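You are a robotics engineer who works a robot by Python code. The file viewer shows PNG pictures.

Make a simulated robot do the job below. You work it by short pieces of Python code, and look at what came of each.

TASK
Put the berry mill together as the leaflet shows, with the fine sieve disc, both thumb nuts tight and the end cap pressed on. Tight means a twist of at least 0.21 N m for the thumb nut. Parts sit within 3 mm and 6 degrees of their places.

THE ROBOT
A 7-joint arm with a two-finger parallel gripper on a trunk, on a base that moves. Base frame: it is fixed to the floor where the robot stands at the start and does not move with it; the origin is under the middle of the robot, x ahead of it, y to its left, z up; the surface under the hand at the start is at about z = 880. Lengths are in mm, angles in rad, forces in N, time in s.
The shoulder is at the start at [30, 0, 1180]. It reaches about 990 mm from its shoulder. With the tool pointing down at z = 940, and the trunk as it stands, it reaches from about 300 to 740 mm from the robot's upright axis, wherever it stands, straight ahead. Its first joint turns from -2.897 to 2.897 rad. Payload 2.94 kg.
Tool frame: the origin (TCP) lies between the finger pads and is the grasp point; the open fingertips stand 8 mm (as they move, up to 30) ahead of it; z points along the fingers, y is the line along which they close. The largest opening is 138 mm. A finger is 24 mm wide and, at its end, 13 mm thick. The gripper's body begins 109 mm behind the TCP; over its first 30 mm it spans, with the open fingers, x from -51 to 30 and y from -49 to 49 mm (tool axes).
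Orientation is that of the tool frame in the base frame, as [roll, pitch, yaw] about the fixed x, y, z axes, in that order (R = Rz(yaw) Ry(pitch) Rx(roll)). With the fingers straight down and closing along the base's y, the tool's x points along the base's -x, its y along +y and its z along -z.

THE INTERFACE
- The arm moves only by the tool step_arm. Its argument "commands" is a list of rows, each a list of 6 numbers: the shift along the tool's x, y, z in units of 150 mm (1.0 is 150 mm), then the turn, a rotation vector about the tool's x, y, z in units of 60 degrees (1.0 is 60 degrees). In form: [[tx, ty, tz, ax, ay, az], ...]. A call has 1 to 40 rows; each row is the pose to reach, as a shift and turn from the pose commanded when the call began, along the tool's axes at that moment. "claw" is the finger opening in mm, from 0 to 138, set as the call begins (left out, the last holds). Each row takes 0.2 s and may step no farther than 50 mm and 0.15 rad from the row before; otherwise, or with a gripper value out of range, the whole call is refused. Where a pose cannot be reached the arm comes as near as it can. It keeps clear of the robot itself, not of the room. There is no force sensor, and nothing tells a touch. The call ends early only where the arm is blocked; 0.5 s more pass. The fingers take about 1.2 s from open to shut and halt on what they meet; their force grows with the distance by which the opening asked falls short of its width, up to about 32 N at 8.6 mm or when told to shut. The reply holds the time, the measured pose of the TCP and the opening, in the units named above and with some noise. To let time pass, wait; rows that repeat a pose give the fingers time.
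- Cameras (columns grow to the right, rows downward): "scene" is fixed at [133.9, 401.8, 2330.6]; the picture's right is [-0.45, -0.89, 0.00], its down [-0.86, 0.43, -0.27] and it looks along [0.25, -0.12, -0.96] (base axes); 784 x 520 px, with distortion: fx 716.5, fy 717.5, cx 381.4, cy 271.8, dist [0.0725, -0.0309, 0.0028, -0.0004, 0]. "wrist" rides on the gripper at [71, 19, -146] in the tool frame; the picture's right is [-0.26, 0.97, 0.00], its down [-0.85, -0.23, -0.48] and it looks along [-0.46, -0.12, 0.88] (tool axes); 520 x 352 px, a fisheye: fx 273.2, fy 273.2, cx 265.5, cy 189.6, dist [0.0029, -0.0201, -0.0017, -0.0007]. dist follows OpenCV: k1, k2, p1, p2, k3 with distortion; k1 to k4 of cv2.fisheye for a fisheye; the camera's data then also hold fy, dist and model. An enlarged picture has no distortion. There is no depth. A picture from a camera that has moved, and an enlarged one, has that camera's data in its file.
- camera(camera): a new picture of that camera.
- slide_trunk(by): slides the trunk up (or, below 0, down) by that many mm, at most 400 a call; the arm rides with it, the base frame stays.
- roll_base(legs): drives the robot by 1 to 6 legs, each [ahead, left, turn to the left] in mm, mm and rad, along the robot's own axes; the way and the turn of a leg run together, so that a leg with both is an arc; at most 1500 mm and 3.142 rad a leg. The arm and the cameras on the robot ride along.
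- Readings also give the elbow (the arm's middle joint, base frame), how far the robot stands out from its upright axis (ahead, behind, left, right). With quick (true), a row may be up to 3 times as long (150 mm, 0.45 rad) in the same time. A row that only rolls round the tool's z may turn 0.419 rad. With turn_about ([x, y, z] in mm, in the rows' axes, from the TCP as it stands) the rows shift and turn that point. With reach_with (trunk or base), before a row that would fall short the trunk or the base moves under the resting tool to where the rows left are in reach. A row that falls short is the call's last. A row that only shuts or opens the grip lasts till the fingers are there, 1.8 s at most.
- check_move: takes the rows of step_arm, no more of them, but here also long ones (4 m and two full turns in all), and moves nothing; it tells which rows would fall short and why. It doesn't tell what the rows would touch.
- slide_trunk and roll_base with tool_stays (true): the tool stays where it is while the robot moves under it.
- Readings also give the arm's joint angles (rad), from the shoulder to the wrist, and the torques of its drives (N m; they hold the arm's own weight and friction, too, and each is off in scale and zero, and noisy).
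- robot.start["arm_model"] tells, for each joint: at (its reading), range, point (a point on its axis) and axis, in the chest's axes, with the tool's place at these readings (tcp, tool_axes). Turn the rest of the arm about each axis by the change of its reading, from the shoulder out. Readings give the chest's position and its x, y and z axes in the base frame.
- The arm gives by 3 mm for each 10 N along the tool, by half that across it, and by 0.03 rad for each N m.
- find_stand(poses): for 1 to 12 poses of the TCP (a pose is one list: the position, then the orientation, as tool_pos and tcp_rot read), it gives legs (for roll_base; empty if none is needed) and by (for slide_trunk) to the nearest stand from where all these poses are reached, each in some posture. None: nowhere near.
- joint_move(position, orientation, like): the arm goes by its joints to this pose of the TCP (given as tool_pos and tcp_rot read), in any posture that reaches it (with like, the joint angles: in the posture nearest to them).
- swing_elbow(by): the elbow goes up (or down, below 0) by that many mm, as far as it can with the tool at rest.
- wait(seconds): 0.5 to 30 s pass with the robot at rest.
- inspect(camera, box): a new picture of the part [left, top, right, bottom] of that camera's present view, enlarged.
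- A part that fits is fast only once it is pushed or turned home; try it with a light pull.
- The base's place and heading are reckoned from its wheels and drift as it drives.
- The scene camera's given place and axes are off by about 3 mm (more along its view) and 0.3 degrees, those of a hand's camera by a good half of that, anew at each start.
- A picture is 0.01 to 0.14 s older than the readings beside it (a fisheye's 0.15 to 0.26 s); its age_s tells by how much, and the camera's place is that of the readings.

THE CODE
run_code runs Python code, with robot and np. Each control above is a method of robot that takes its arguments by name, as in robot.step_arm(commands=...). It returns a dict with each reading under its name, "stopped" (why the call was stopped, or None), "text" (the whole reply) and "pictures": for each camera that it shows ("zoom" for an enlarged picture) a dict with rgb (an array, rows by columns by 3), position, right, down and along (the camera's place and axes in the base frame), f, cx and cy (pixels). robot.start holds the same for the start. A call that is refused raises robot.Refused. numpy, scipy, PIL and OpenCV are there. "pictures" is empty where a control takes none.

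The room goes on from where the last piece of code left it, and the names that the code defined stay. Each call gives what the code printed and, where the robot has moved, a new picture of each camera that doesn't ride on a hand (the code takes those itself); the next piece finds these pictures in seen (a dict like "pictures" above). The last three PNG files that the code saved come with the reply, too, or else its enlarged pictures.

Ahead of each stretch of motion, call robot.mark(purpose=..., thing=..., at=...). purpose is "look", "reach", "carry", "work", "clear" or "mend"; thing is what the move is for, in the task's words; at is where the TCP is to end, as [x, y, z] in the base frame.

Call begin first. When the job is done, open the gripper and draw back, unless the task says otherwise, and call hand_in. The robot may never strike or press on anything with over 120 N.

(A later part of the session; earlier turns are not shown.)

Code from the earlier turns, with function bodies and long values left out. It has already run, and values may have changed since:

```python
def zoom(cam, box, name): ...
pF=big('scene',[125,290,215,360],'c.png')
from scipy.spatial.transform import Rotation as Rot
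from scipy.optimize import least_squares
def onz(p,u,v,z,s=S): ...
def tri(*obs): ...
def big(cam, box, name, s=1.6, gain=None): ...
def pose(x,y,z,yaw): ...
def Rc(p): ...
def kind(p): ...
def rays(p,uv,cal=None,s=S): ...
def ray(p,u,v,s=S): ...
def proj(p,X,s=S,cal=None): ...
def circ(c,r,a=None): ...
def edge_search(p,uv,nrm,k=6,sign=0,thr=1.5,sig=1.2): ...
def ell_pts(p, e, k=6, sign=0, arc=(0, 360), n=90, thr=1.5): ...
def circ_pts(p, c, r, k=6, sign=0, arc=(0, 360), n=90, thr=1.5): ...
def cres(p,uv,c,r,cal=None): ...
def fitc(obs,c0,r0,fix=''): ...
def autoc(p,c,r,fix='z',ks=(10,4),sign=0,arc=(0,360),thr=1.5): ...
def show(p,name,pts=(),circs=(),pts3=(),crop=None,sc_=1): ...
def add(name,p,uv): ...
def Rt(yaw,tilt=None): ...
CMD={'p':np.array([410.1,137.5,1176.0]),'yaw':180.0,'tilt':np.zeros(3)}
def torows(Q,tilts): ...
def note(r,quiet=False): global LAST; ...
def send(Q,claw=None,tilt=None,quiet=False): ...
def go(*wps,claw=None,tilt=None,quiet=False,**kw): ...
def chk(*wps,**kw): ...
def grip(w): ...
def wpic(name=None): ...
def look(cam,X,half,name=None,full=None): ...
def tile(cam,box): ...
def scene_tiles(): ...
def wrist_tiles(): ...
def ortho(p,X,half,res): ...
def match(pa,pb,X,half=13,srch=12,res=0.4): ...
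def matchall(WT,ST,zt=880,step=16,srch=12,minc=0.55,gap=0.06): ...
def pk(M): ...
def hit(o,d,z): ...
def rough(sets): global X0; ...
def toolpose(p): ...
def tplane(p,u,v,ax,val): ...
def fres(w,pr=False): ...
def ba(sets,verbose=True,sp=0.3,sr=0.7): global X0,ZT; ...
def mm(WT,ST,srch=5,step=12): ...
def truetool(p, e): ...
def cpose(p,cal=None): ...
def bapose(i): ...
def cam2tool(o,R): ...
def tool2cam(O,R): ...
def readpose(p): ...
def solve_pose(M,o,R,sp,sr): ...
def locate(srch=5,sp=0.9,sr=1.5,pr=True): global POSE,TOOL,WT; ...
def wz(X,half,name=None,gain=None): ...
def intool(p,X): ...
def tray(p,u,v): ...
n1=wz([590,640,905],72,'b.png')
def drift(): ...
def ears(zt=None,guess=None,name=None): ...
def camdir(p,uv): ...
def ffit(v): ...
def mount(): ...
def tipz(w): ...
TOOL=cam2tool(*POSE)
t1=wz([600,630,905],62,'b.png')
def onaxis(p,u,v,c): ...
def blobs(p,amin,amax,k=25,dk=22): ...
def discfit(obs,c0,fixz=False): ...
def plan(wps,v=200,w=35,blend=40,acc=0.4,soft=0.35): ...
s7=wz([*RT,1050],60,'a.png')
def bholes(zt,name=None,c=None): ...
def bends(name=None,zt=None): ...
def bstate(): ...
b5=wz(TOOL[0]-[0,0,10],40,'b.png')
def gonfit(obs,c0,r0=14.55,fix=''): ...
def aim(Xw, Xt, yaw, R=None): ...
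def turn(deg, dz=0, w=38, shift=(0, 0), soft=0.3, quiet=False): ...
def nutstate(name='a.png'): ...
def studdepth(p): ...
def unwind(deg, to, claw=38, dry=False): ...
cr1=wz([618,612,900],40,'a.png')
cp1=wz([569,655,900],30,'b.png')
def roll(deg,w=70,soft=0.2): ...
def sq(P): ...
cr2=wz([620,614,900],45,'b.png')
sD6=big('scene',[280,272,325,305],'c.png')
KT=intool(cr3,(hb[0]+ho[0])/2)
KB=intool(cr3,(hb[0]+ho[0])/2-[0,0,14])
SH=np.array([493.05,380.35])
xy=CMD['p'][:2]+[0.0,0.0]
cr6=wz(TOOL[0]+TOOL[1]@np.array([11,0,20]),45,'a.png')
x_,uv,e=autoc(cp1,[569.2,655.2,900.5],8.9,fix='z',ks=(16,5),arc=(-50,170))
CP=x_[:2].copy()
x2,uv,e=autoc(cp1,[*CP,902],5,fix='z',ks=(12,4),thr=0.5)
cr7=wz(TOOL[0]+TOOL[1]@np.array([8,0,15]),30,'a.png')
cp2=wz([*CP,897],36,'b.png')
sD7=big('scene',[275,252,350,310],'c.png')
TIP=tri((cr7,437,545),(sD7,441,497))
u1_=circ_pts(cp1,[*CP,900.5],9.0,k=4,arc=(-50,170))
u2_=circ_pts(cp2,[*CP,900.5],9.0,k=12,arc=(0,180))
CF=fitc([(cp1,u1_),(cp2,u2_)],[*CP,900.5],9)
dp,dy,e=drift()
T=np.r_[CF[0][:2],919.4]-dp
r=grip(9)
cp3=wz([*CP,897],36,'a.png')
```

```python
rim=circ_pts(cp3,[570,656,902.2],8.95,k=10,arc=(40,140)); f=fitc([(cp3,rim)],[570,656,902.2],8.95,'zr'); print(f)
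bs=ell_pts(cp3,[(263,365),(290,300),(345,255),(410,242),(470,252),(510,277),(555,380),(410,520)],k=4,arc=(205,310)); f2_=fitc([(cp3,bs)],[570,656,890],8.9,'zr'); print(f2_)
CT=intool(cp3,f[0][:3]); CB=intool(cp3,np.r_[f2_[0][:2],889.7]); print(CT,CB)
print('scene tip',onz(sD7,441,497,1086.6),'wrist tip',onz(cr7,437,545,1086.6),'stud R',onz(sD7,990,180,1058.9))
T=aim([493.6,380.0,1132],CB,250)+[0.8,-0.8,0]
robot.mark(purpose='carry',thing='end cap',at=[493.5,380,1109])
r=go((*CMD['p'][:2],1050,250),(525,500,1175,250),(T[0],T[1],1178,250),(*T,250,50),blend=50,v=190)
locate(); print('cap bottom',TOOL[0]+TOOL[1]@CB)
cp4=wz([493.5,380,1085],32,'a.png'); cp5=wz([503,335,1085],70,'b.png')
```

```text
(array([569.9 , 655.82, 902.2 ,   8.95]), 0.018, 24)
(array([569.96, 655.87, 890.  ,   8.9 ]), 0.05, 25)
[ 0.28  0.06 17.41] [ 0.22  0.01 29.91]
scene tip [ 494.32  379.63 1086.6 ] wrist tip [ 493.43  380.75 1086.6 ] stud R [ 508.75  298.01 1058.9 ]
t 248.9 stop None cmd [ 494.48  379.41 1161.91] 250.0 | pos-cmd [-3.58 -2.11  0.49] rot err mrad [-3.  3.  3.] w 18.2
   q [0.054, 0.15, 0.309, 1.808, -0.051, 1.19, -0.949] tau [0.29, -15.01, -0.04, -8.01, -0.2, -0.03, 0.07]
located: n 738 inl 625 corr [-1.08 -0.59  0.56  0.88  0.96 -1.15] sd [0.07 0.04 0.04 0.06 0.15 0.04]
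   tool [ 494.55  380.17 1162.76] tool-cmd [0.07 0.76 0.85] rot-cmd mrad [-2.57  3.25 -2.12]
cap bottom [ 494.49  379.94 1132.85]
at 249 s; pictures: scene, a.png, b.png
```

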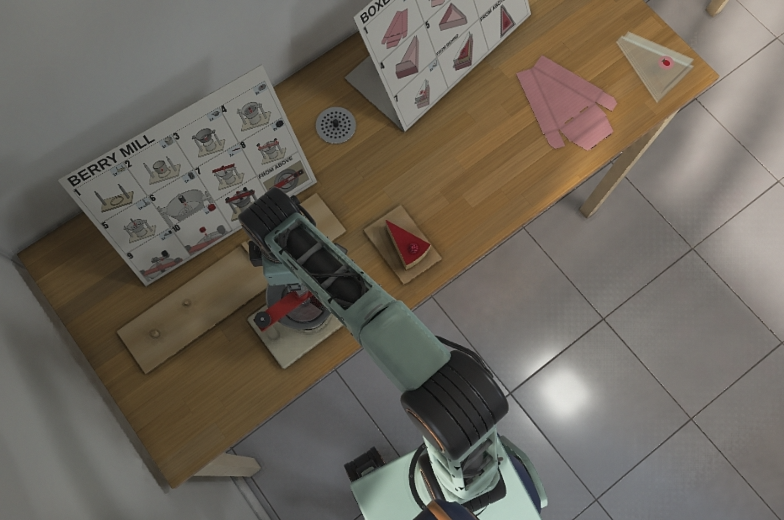

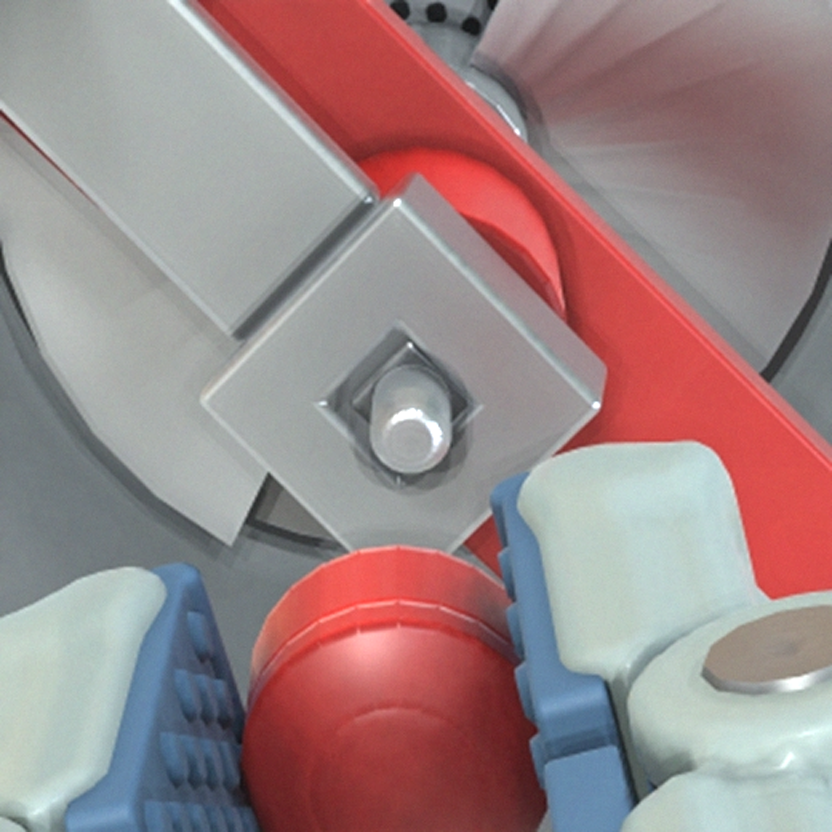

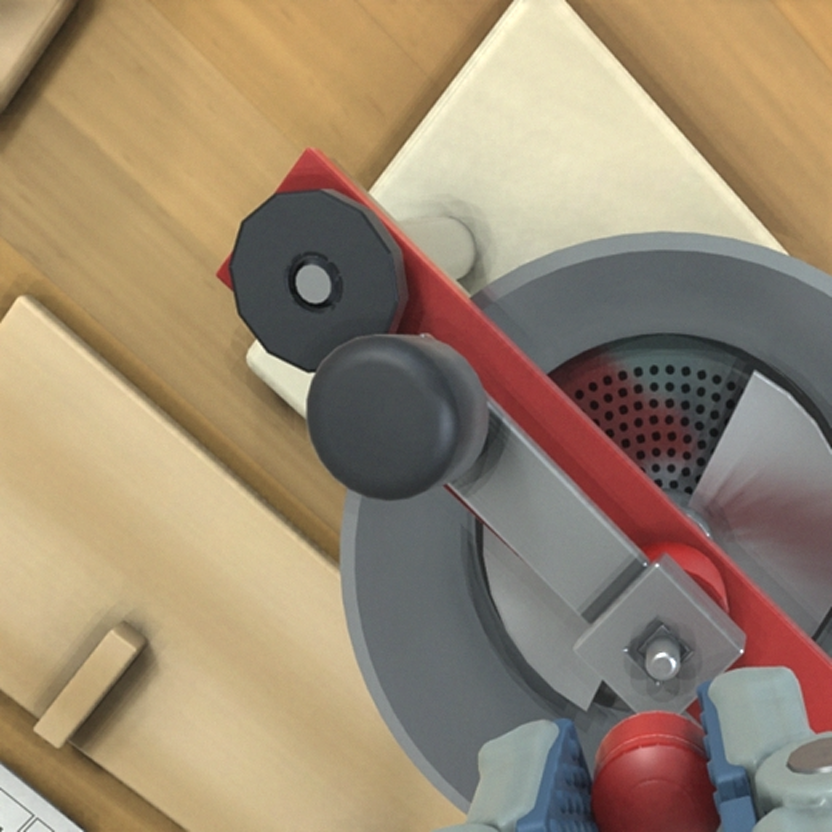

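```python
print('tip',tri((cp4,410,440),(sD7,441,497)),'three',tri((cp4,410,440),(sD7,441,497),(cr7,437,545)),'wrists',tri((cp4,410,440),(cr7,437,545)))
for z in (1086.6,1088,1089): print(z,onz(cp4,410,440,z),onz(sD7,441,497,z),onz(sD6,551,384,z),onz(b5,424,566,z),onz(s7,427,678,z))
for a,b,c in (((200,402),(474,397),(190,334)),((399,202),(570,527),(572,242)),((600,406),(430,622),(663,610))): print('hub corner',tri((cp4,*a),(sD7,*b)),tri((cp4,*a),(cr7,*c)))
print('arm end',tri((cp5,425,337),(sD7,905,299)),'arm root',tri((cp4,369,198),(sD7,574,527)))
print('knob',tri((cp5,379,418),(sD7,821,200)))
print('square corner',tri((cp4,410,346),(cr7,478,412)))
```

```text
tip (array([ 493.35,  379.63, 1089.47]), [0.15, 0.15]) three (array([ 493.37,  379.62, 1089.23]), [0.12, 0.19, 0.09]) wrists (array([ 493.34,  379.76, 1088.77]), [0.0, 0.0])
1086.6 [ 493.75  380.34 1086.6 ] [ 494.32  379.63 1086.6 ] [ 493.5   380.26 1086.6 ] [ 493.06  381.2  1086.6 ] [ 493.14  381.47 1086.6 ]
1088 [ 493.48  379.97 1088.  ] [ 493.91  379.65 1088.  ] [ 493.1   380.28 1088.  ] [ 493.    380.45 1088.  ] [ 492.79  380.55 1088.  ]
1089 [ 493.3  379.7 1089. ] [ 493.63  379.67 1089.  ] [ 492.81  380.3  1089.  ] [ 492.96  379.92 1089.  ] [ 492.54  379.89 1089.  ]
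hub corner (array([ 505.89,  370.32, 1081.11]), [0.05, 0.05]) (array([ 506.1 ,  370.5 , 1080.04]), [0.11, 0.11])
hub corner (array([ 485.11,  366.73, 1081.03]), [0.03, 0.03]) (array([ 485.34,  367.04, 1079.33]), [0.08, 0.08])
hub corner (array([ 481.54,  387.62, 1082.03]), [0.03, 0.03]) (array([ 481.46,  387.48, 1082.41]), [0.01, 0.01])
arm end (array([ 496.74,  315.61, 1068.26]), [0.27, 0.27]) arm root (array([ 487.35,  366.35, 1073.95]), [0.56, 0.56])
knob (array([ 503.72,  321.2 , 1100.17]), [0.12, 0.12])
square corner (array([ 490.95,  376.38, 1079.11]), [0.02, 0.02])
at 249 s; pictures: none, as the robot has not moved
```

```python
def hubfit(obs,c0,yaw0,side=None):
    # obs: picture, corner pixels in the order (+x+y),(+x-y),(-x-y),(-x+y) with x along the arm, y to its left; None if hidden
    sg=np.array([[1,1,0],[1,-1,0],[-1,-1,0],[-1,1,0]])/2
    def f(v):
        R=Rot.from_euler('xyz',v[3:6],degrees=True); P=v[:3]+R.apply(sg*(side or v[6])); out=[]
        for p,uv in obs:
            for X,q in zip(P,uv):
                if q is None: continue
                o,d=ray(p,*q); e=X-o; out+=list(e-(e@d)*d)
        return np.r_[out,(v[6]-21.6)*0.3]
    s=least_squares(f,np.r_[c0,0,0,yaw0,21.6]); sd=np.sqrt(np.diag(np.linalg.inv(s.jac.T@s.jac)))*0.1
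    print('c',s.x[:3],'roll,pitch(down+),yaw',s.x[3:6],'side',s.x[6].round(2),'sd',sd[2:5],'res',np.abs(s.fun).mean().round(3)); return s.x
print('tray'); hubfit([(cr1,[(362,286),(552,512),(397,696),(204,489)]),(cr2,[(285,446),(545,374),(608,619),(364,681)]),(pF,[(771,157),(709,264),(597,210),(664,103)]),(t1,[(175,490),(282,473),(287,566),(182,586)]),(n1,[(402,343),(463,420),(413,458),(346,385)])],[625.5,619.2,903.7],217)
print('just released'); hubfit([(cr7,[(190,334),(572,242),(663,610),(292,694)])],[493.4,380.5,1079],281,21.6)
print('now'); hubfit([(cp4,[(200,402),(399,202),(600,406),None]),(sD7,[(474,397),(570,527),(430,622),(334,490)])],[493.4,380.5,1079],281)
print('now+cr7'); hubfit([(cp4,[(200,402),(399,202),(600,406),None]),(sD7,[(474,397),(570,527),(430,622),(334,490)]),(cr7,[(190,334),(572,242),(663,610),(292,694)])],[493.4,380.5,1079],281)
print('held'); hubfit([(cr6,[(255,437),(558,362),None,(345,698)])],[493.4,380.5,1079],281,21.6)
print('arm root on tray',tri((cr1,424,325),(cr2,322,393)),tri((cr1,560,483),(cr2,503,344)))
```

```text
tray
c [625.56 619.12 903.27] roll,pitch(down+),yaw [ -1.94   0.18 217.08] side 21.46 sd [0.09 0.32 0.32] res 0.17
just released
c [ 493.94  380.31 1078.06] roll,pitch(down+),yaw [ -0.04   7.3  280.2 ] side 21.6 sd [0.73 1.23 1.24] res 0.025
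now
c [ 493.76  378.96 1081.56] roll,pitch(down+),yaw [ -0.06   3.41 279.73] side 21.19 sd [0.27 0.88 1.03] res 0.028
now+cr7
c [ 493.8   378.97 1081.36] roll,pitch(down+),yaw [  0.11   5.23 280.  ] side 21.22 sd [0.14 0.63 0.65] res 0.048
held
c [ 493.04  380.05 1080.07] roll,pitch(down+),yaw [ -1.67  -2.72 281.22] side 21.6 sd [1.12 1.37 0.99] res 0.0
arm root on tray (array([620.58, 606.01, 895.95]), [0.2, 0.2]) (array([611.2 , 618.64, 895.35]), [0.43, 0.43])
at 249 s; pictures: none, as the robot has not moved
```

```python
cb=TOOL[0]+TOOL[1]@CB
xy=CMD['p'][:2]+np.array([493.45,379.75])-cb[:2]
robot.mark(purpose='carry',thing='end cap',at=[493.5,380,1109])
r=go((*xy,1135,250,70),(*xy,1120,250,35),blend=3)
locate(); print('cap bottom',TOOL[0]+TOOL[1]@CB,'top',TOOL[0]+TOOL[1]@CT)
cp6=wz(TOOL[0]+TOOL[1]@np.array([3,0,28]),36,'a.png')
```

```text
t 250.6 stop None cmd [ 493.44  379.22 1120.  ] 250.0 | pos-cmd [-6.64 -1.02  0.6 ] rot err mrad [-3.  3.  1.] w 18.2
   q [0.049, 0.185, 0.305, 1.89, -0.065, 1.075, -0.935] tau [0.09, -15.86, 0.02, -7.6, -0.27, -0.12, 0.05]
located: n 597 inl 512 corr [ 0.23 -0.67  1.25  2.23 -0.52 -0.9 ] sd [0.07 0.05 0.03 0.08 0.16 0.05]
   tool [ 492.84  379.95 1121.55] tool-cmd [-0.6   0.73  1.55] rot-cmd mrad [-2.75  2.73 -2.25]
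cap bottom [ 492.8   379.72 1091.64] top [ 492.71  379.69 1104.14]
at 251 s; pictures: scene, a.png
```

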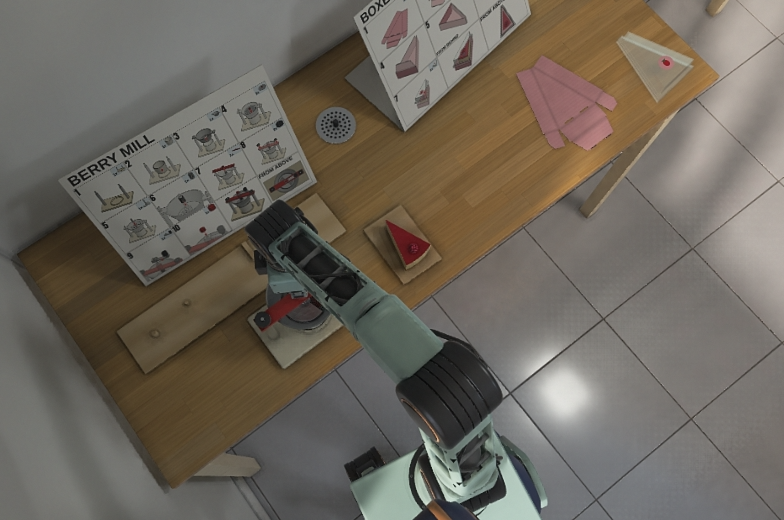

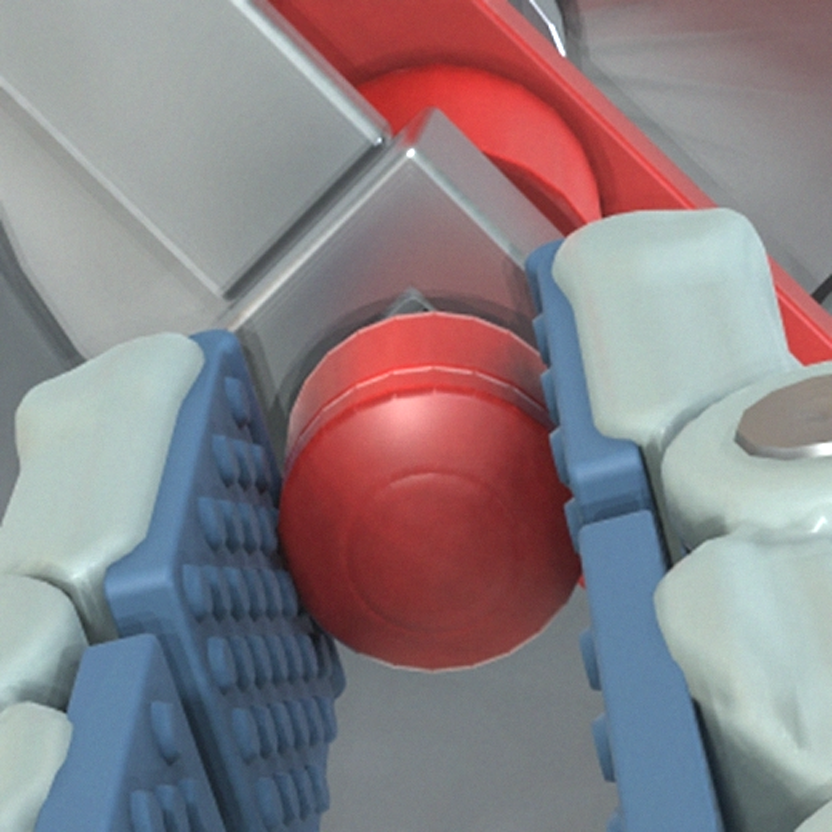

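```python
xy=CMD['p'][:2]+[0.5,0.05]
robot.mark(purpose='work',thing='end cap',at=[493.5,380,1108])
r=go((*xy,1118.5,250,8),(*xy,1108,250,12),blend=0.7)
def capstate(name='a.png'):
    locate(); print('   cap bottom',TOOL[0]+TOOL[1]@CB)
    p=wz(TOOL[0]+TOOL[1]@np.array([3,0,28]),36,name)
    g=TOOL[0]+TOOL[1]@CT; x_,uv,e=autoc(p,g,8.95,fix='zr',ks=(14,5),arc=(40,140)); print('   cap rim in tool',intool(p,x_[:3]),'was',CT); return p
cp7=capstate()
```

```text
t 252.7 stop None cmd [ 493.94  379.27 1108.  ] 250.0 | pos-cmd [-3.94  0.33  1.8 ] rot err mrad [-2.  2.  1.] w 18.2
   q [0.047, 0.199, 0.304, 1.908, -0.07, 1.044, -0.932] tau [0.45, -14.56, -0.41, -6.81, -0.4, 0.1, 0.13]
located: n 597 inl 533 corr [-0.33 -0.65 -0.82  1.99  0.21 -0.78] sd [0.06 0.05 0.03 0.08 0.15 0.05]
   tool [ 493.62  380.09 1108.75] tool-cmd [-0.32  0.82  0.75] rot-cmd mrad [-1.9   2.44 -2.16]
   cap bottom [ 493.58  379.89 1078.84]
   cap rim in tool [ 0.49  0.05 17.41] was [ 0.28  0.06 17.41]
at 253 s; pictures: scene, a.png
```

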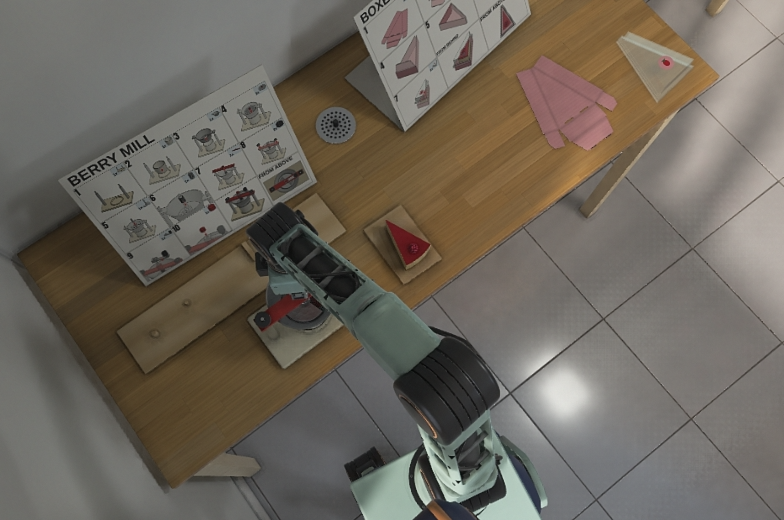

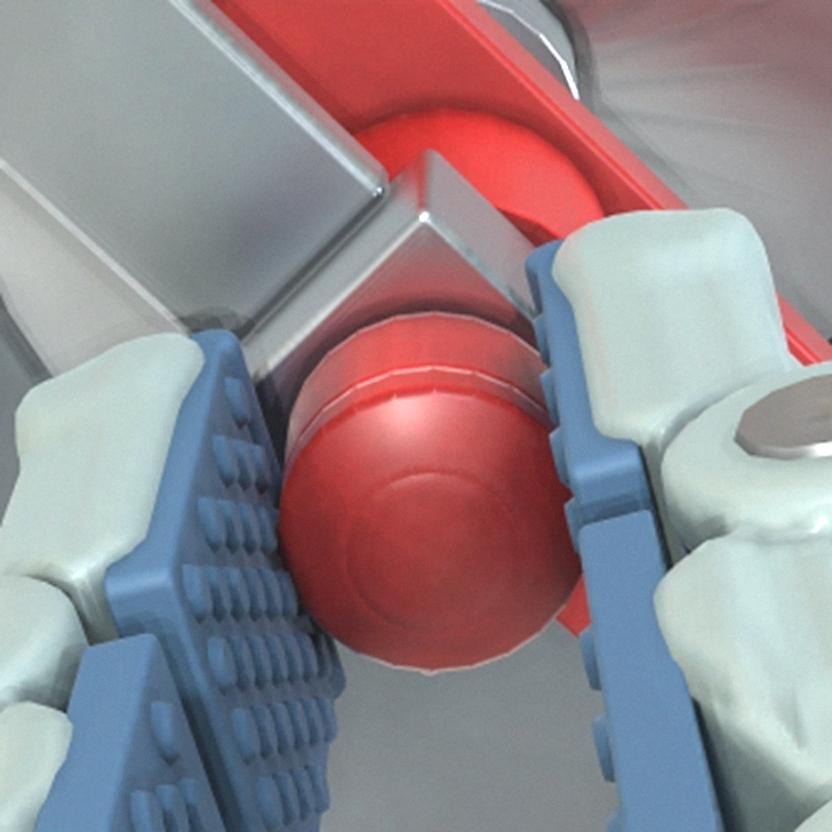

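```python
print(CMD)
capstate()
big('scene',[275,252,350,310],'c.png')
```

```text
{'p': array([ 493.94,  379.27, 1108.  ]), 'yaw': 250.0, 'tilt': array([ 0., -0.,  0.])}
located: n 574 inl 516 corr [-0.4  -0.58 -0.83  1.88  0.06 -0.88] sd [0.07 0.05 0.03 0.08 0.16 0.05]
   tool [ 493.57  380.15 1108.74] tool-cmd [-0.37  0.88  0.74] rot-cmd mrad [-2.01  2.3  -2.25]
   cap bottom [ 493.54  379.94 1078.83]
   cap rim in tool [ 0.49  0.05 17.41] was [ 0.28  0.06 17.41]
at 253 s; pictures: a.png, c.png
```

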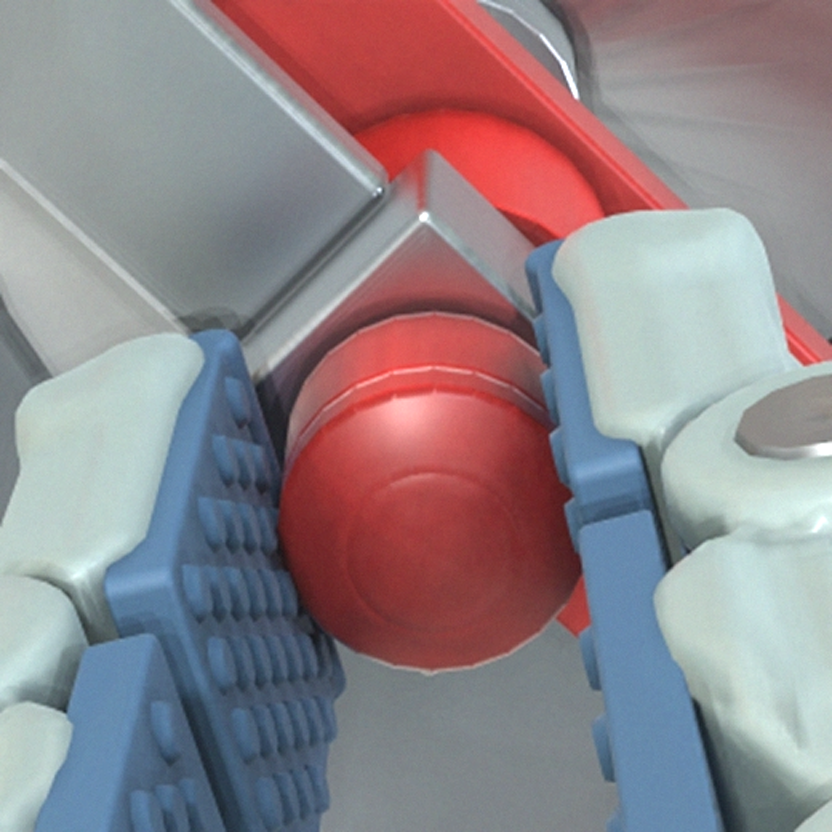

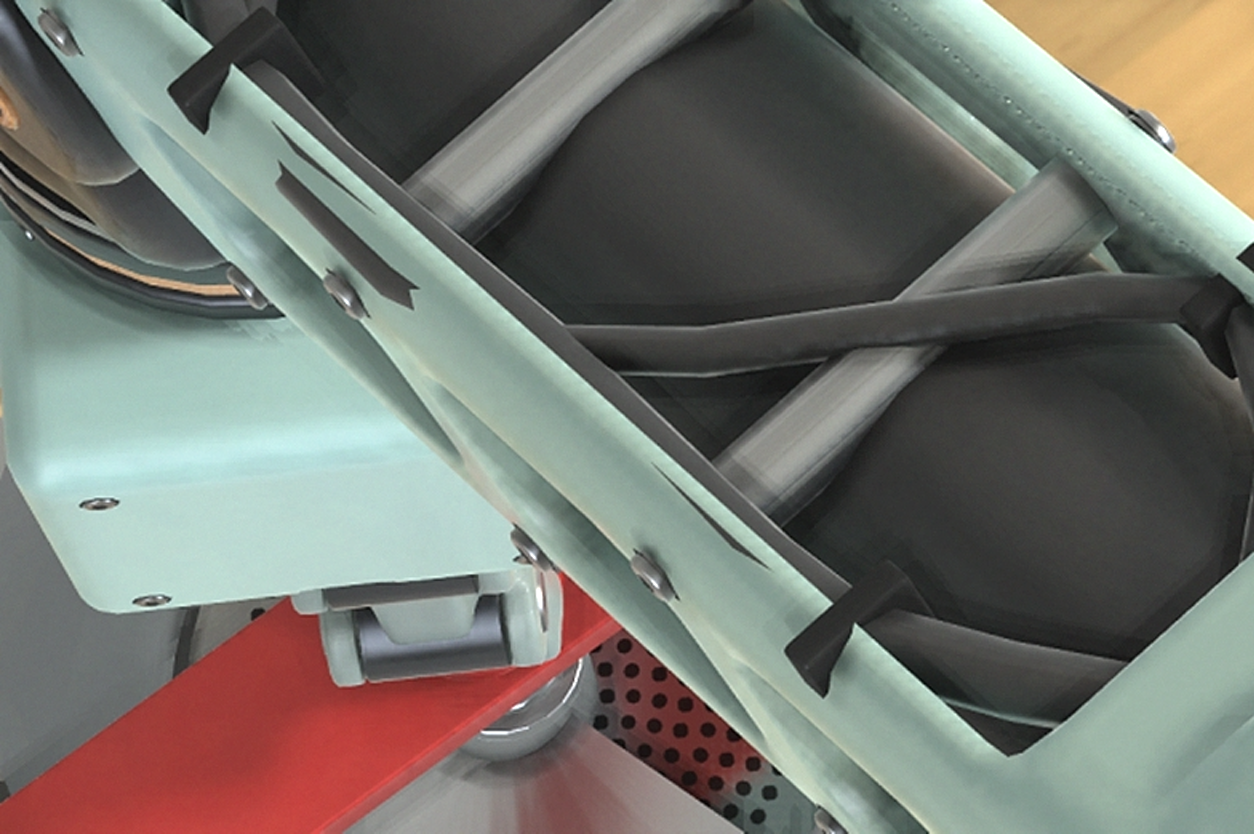

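```python
robot.mark(purpose='work',thing='end cap',at=[493.9,379.3,1102.0])
r=go((493.94,379.27,1102.0,250,15),v=15)
p=capstate()
```

```text
t 254.0 stop None cmd [ 493.94  379.27 1102.  ] 250.0 | pos-cmd [-4.04  0.43  7.5 ] rot err mrad [-2. -2. -1.] w 18.2
   q [0.045, 0.202, 0.304, 1.908, -0.072, 1.038, -0.93] tau [0.63, -8.83, -0.13, -3.15, -0.35, -0.27, 0.09]
located: n 582 inl 504 corr [-0.38 -0.34 -1.31  2.42  0.41  0.47] sd [0.07 0.05 0.03 0.08 0.17 0.05]
   tool [ 493.53  380.13 1108.09] tool-cmd [-0.41  0.86  6.09] rot-cmd mrad [-0.46 -0.82 -1.92]
   cap bottom [ 493.6   379.96 1078.18]
   cap rim in tool [ 0.47  0.03 17.41] was [ 0.28  0.06 17.41]
at 254 s; pictures: scene, a.png
```

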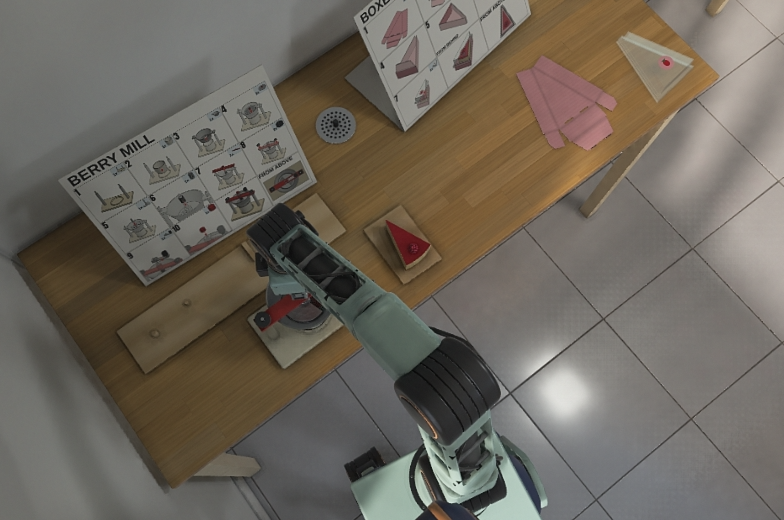

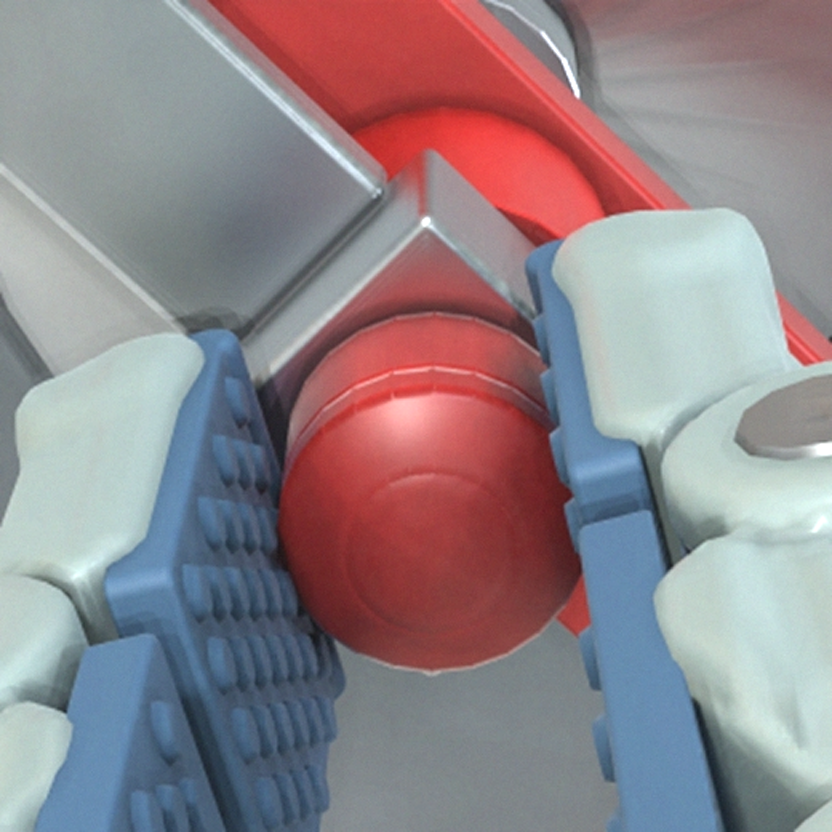

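```python
robot.mark(purpose='work',thing='end cap',at=[493.9,379.3,1097.5])
r=go((493.94,379.27,1097.5,250,15),v=15)
p=capstate()
```

```text
t 255.2 stop None cmd [ 493.94  379.27 1097.5 ] 250.0 | pos-cmd [-4.04 -0.87  9.  ] rot err mrad [-2. -2.  1.] w 18.2
   q [0.045, 0.206, 0.304, 1.909, -0.073, 1.033, -0.93] tau [0.65, -5.01, -1.25, -1.83, -0.49, -1.18, 0.0]
located: n 569 inl 503 corr [-1.03 -1.43  0.76  3.23 -2.05 -1.3 ] sd [0.07 0.05 0.03 0.08 0.16 0.05]
   tool [ 493.56  380.41 1107.04] tool-cmd [-0.38  1.14  9.54] rot-cmd mrad [-1.31 -4.11 -2.01]
   cap bottom [ 493.72  380.22 1077.13]
   cap rim in tool [-0.05 -0.14 17.41] was [ 0.28  0.06 17.41]
at 255 s; pictures: scene, a.png
```

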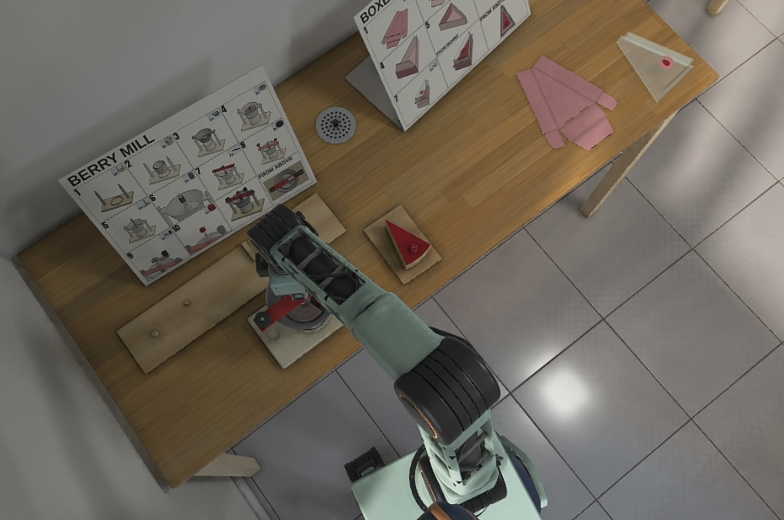

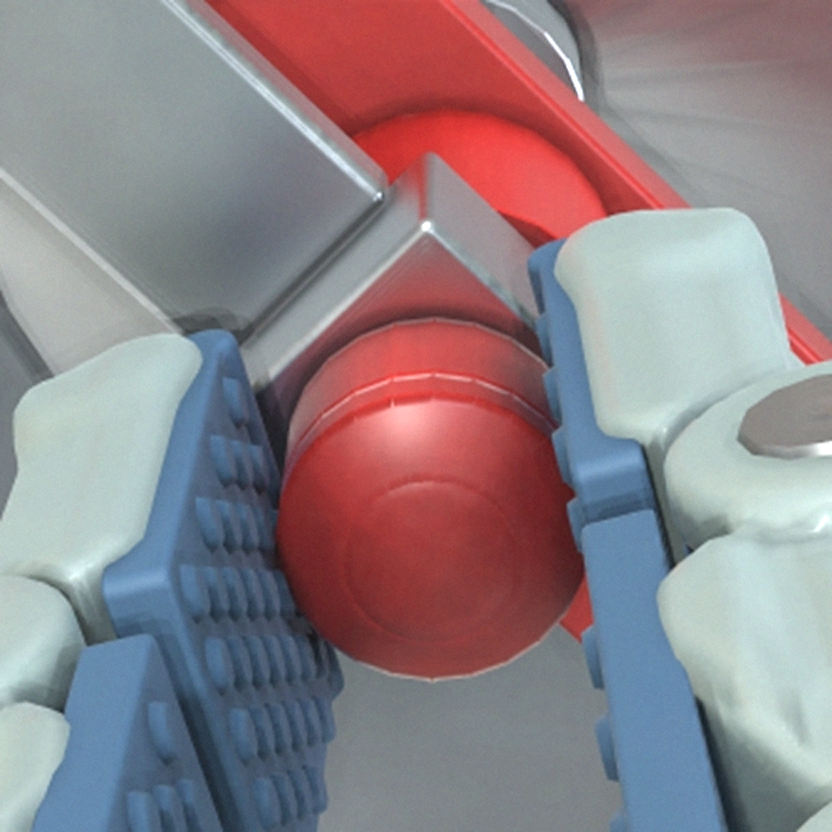

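```python
robot.mark(purpose='work',thing='end cap',at=[493.9,379.3,1108.6])
r=go((493.94,379.27,1108.6,250,25),v=25)
p=capstate()
```

```text
t 256.5 stop None cmd [ 493.94  379.27 1108.6 ] 250.0 | pos-cmd [-4.04 -1.87 -0.6 ] rot err mrad [-3.  2.  2.] w 18.2
   q [0.045, 0.201, 0.304, 1.909, -0.07, 1.04, -0.932] tau [0.59, -17.01, -0.3, -8.68, -0.61, 0.45, 0.09]
located: n 596 inl 540 corr [-1.45 -1.43 -1.27  1.98 -1.98  0.02] sd [0.06 0.05 0.03 0.08 0.15 0.05]
   tool [ 493.65  380.46 1106.75] tool-cmd [-0.29  1.19 -1.85] rot-cmd mrad [-0.26  1.39 -2.11]
   cap bottom [ 493.65  380.3  1076.84]
   cap rim in tool [-0.53 -0.26 17.41] was [ 0.28  0.06 17.41]
at 257 s; pictures: scene, a.png
```

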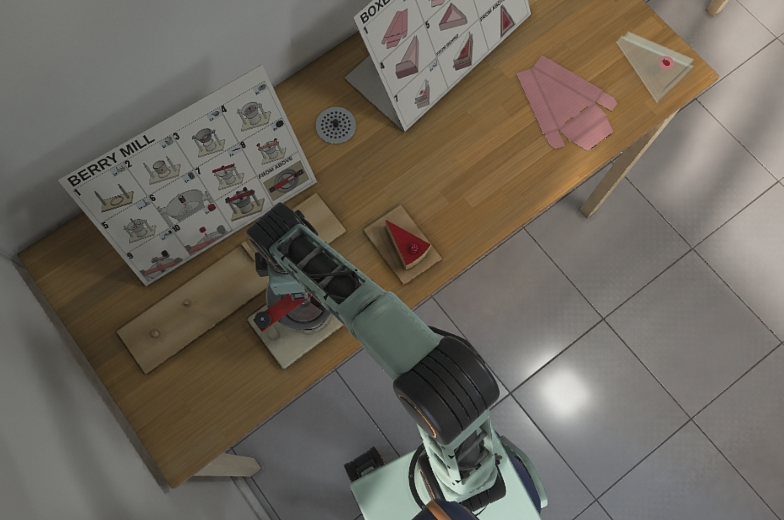

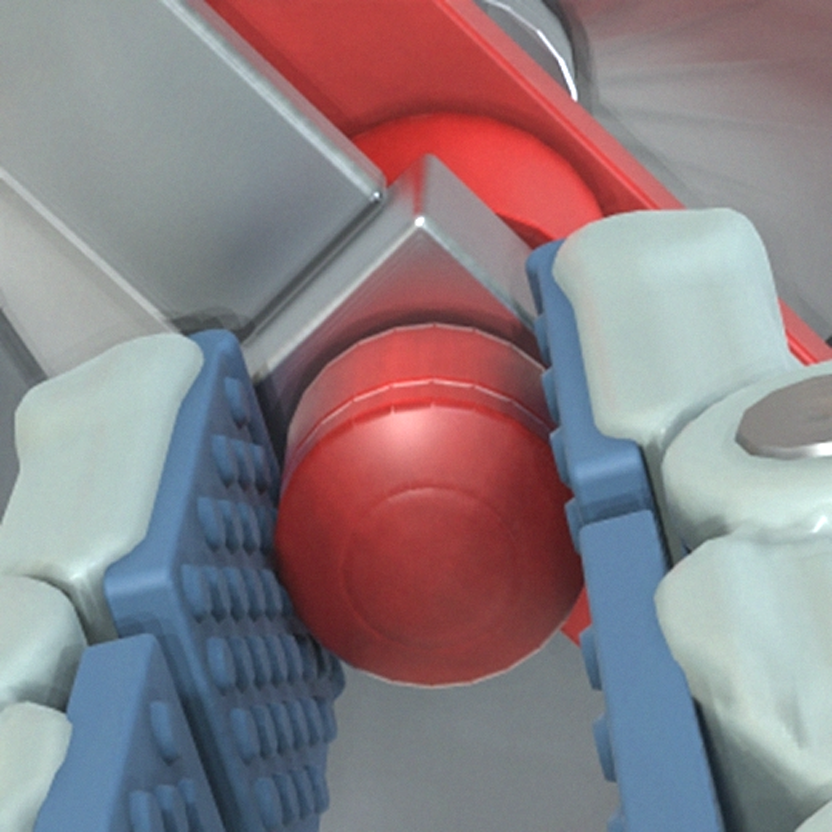

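```python
print(chk((493.94,379.27,1180,250),(445,235,1240,250)) if True else '')
robot.mark(purpose='clear',thing='end cap',at=[445,235,1240])
r=grip(70)
p=capstate('b.png')
```

```text
every row is in reach
{'stopped': None, 'text': 'every row is in reach', 'every row is in reach': '', 'pictures': {}}
t 257.3 stop None cmd [ 493.94  379.27 1108.6 ] 250.0 | pos-cmd [-4.14 -2.07  2.  ] rot err mrad [-1.  1.  2.] w 69.7
   q [0.047, 0.199, 0.304, 1.906, -0.07, 1.044, -0.932] tau [0.0, -15.15, -0.09, -7.5, -0.19, -0.06, 0.09]
located: n 569 inl 495 corr [ 1.05 -0.45 -0.44  1.77 -0.2  -1.26] sd [0.07 0.05 0.03 0.08 0.16 0.05]
   tool [ 493.97  380.3  1108.99] tool-cmd [0.03 1.03 0.39] rot-cmd mrad [-1.18  2.05 -2.33]
   cap bottom [ 493.94  380.12 1079.08]
   cap rim in tool [ 0.23  0.72 17.41] was [ 0.28  0.06 17.41]
at 257 s; pictures: scene, b.png
```

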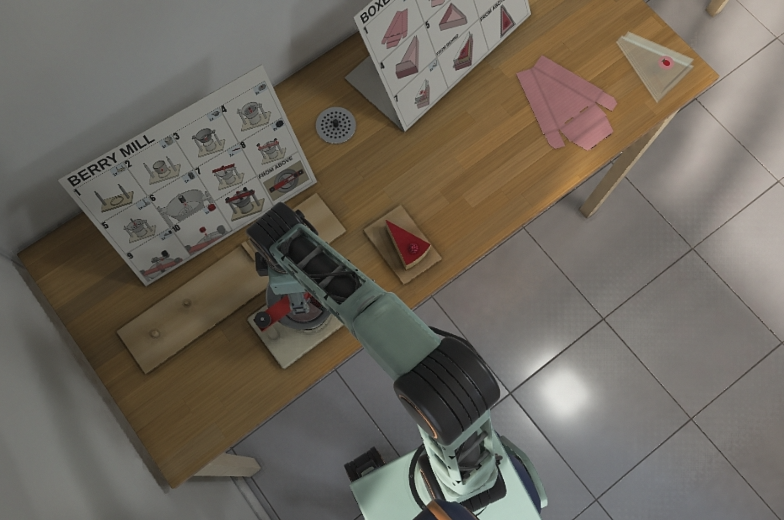

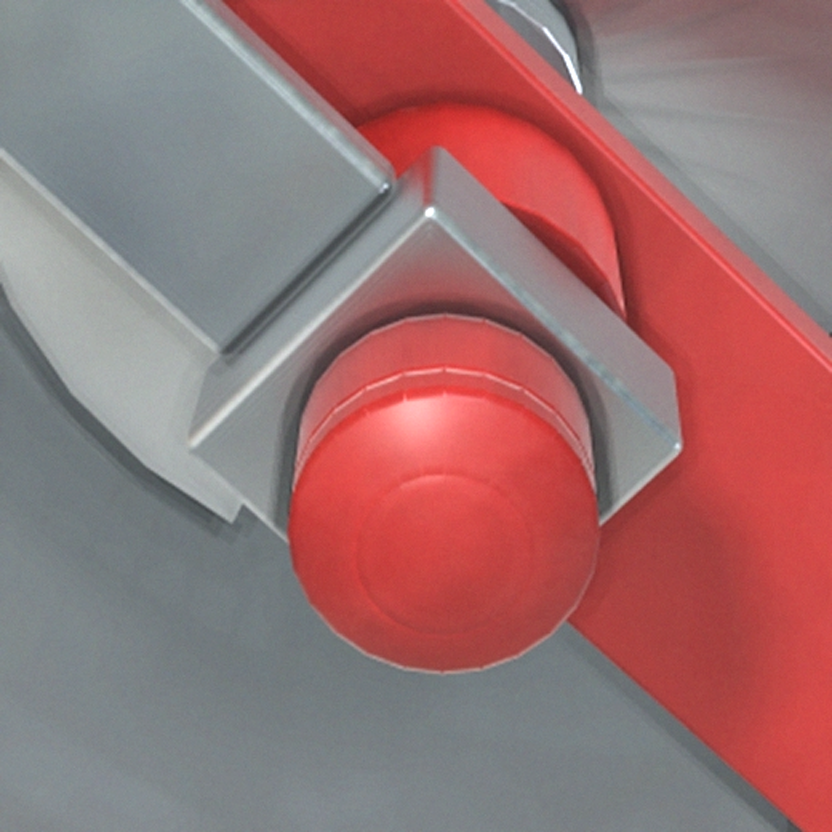

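```python
PF1=p
wpic('a.png')
PF1k=wz(np.array([503,330,1080.]),70,'b.png')
```

```text
at 257 s; pictures: a.png, b.png
```

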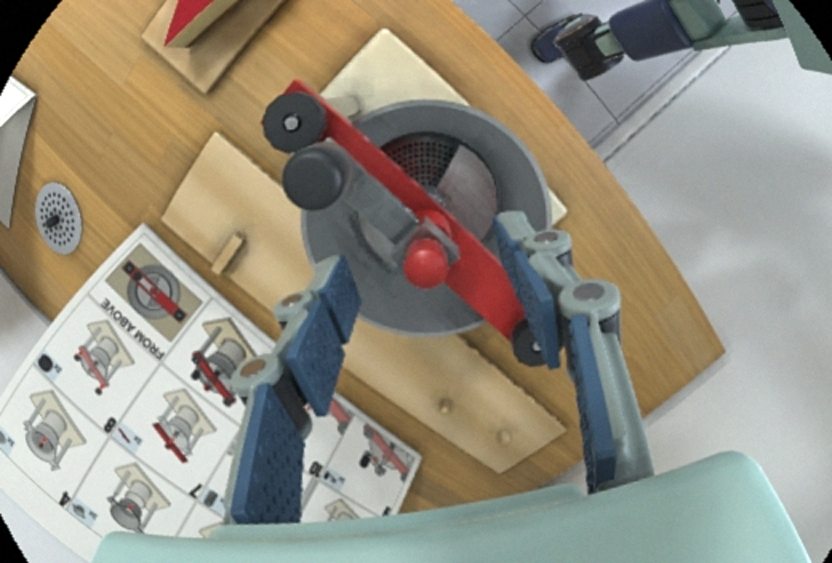

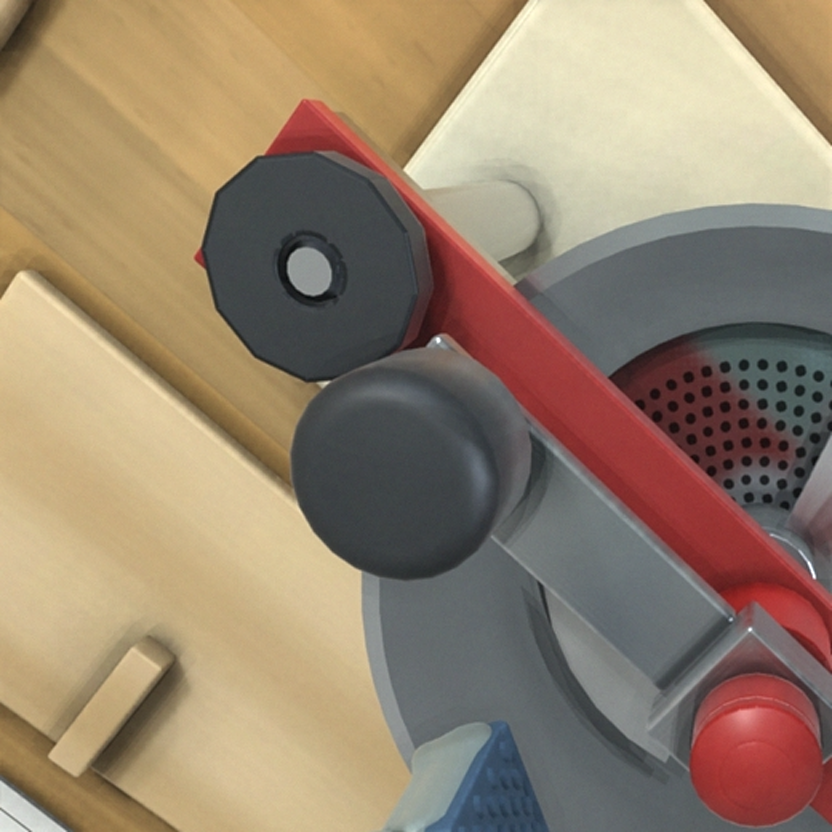

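```python
r=go((493.94,379.27,1175,250),(440,215,1240,250),blend=25)
locate()
wpic('a.png')
big('scene',[245,250,365,345],'c.png')
```

```text
t 259.7 stop None cmd [ 440.  215. 1240.] 250.0 | pos-cmd [-5.2 -1.1  0.5] rot err mrad [-1.  1.  2.] w 69.7
   q [0.284, -0.058, 0.084, 1.81, 0.007, 1.388, -1.421] tau [-0.27, -10.72, -0.46, -8.01, -0.28, -0.09, 0.12]
located: n 666 inl 549 corr [-0.5  -0.89 -0.12  2.26 -0.55 -0.47] sd [0.1  0.06 0.06 0.07 0.19 0.05]
   tool [ 438.66  216.7  1240.44] tool-cmd [-1.34  1.7   0.44] rot-cmd mrad [ 1.28  0.32 -1.46]
at 260 s; pictures: scene, a.png, c.png
```

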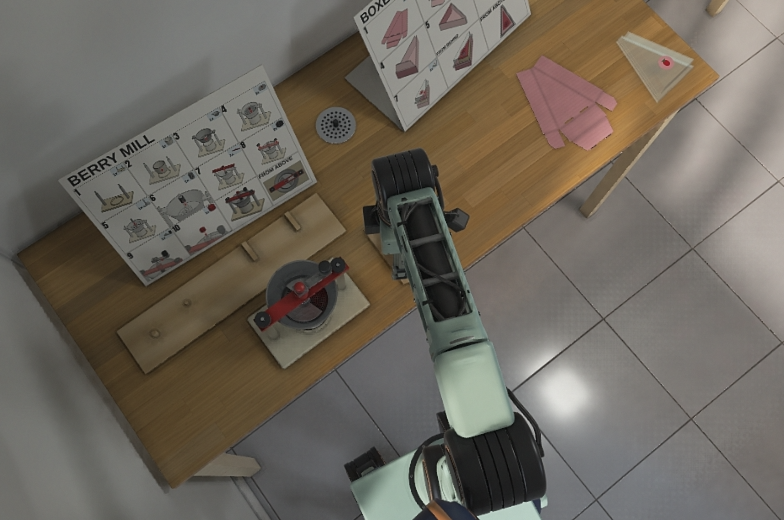

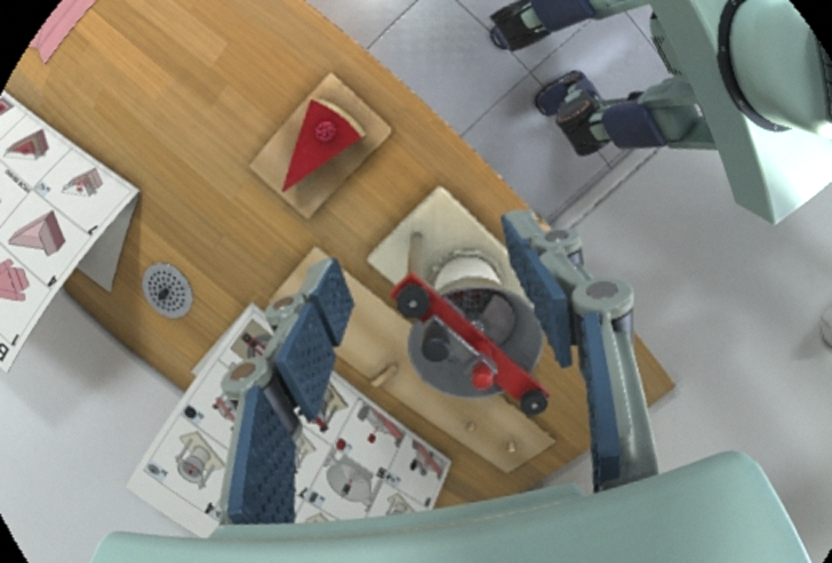

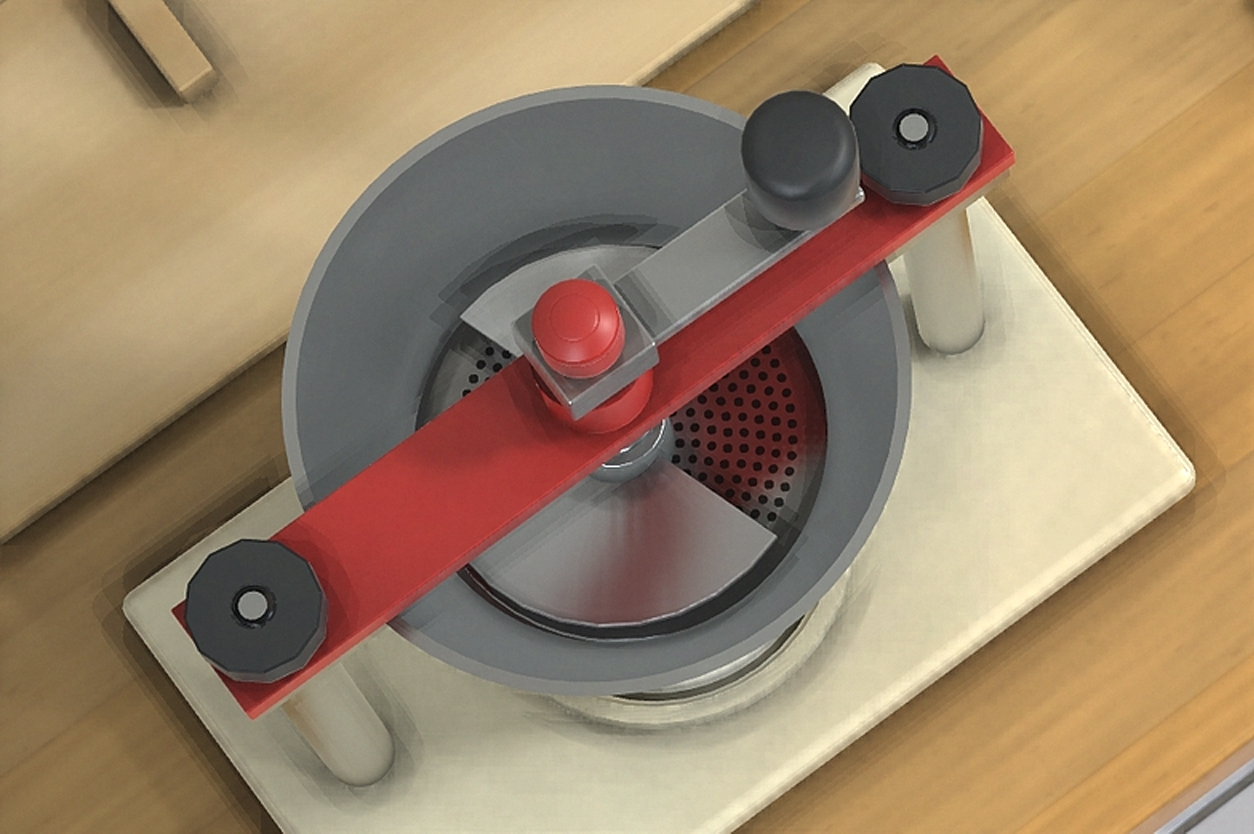

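```python
PF2=wz(np.array([499,352,1080.]),30,'a.png')
PS=big('scene',[290,255,340,300],'b.png')
PL=big('scene',[55,60,325,290],'c.png')
```

```text
at 260 s; pictures: a.png, b.png, c.png
```

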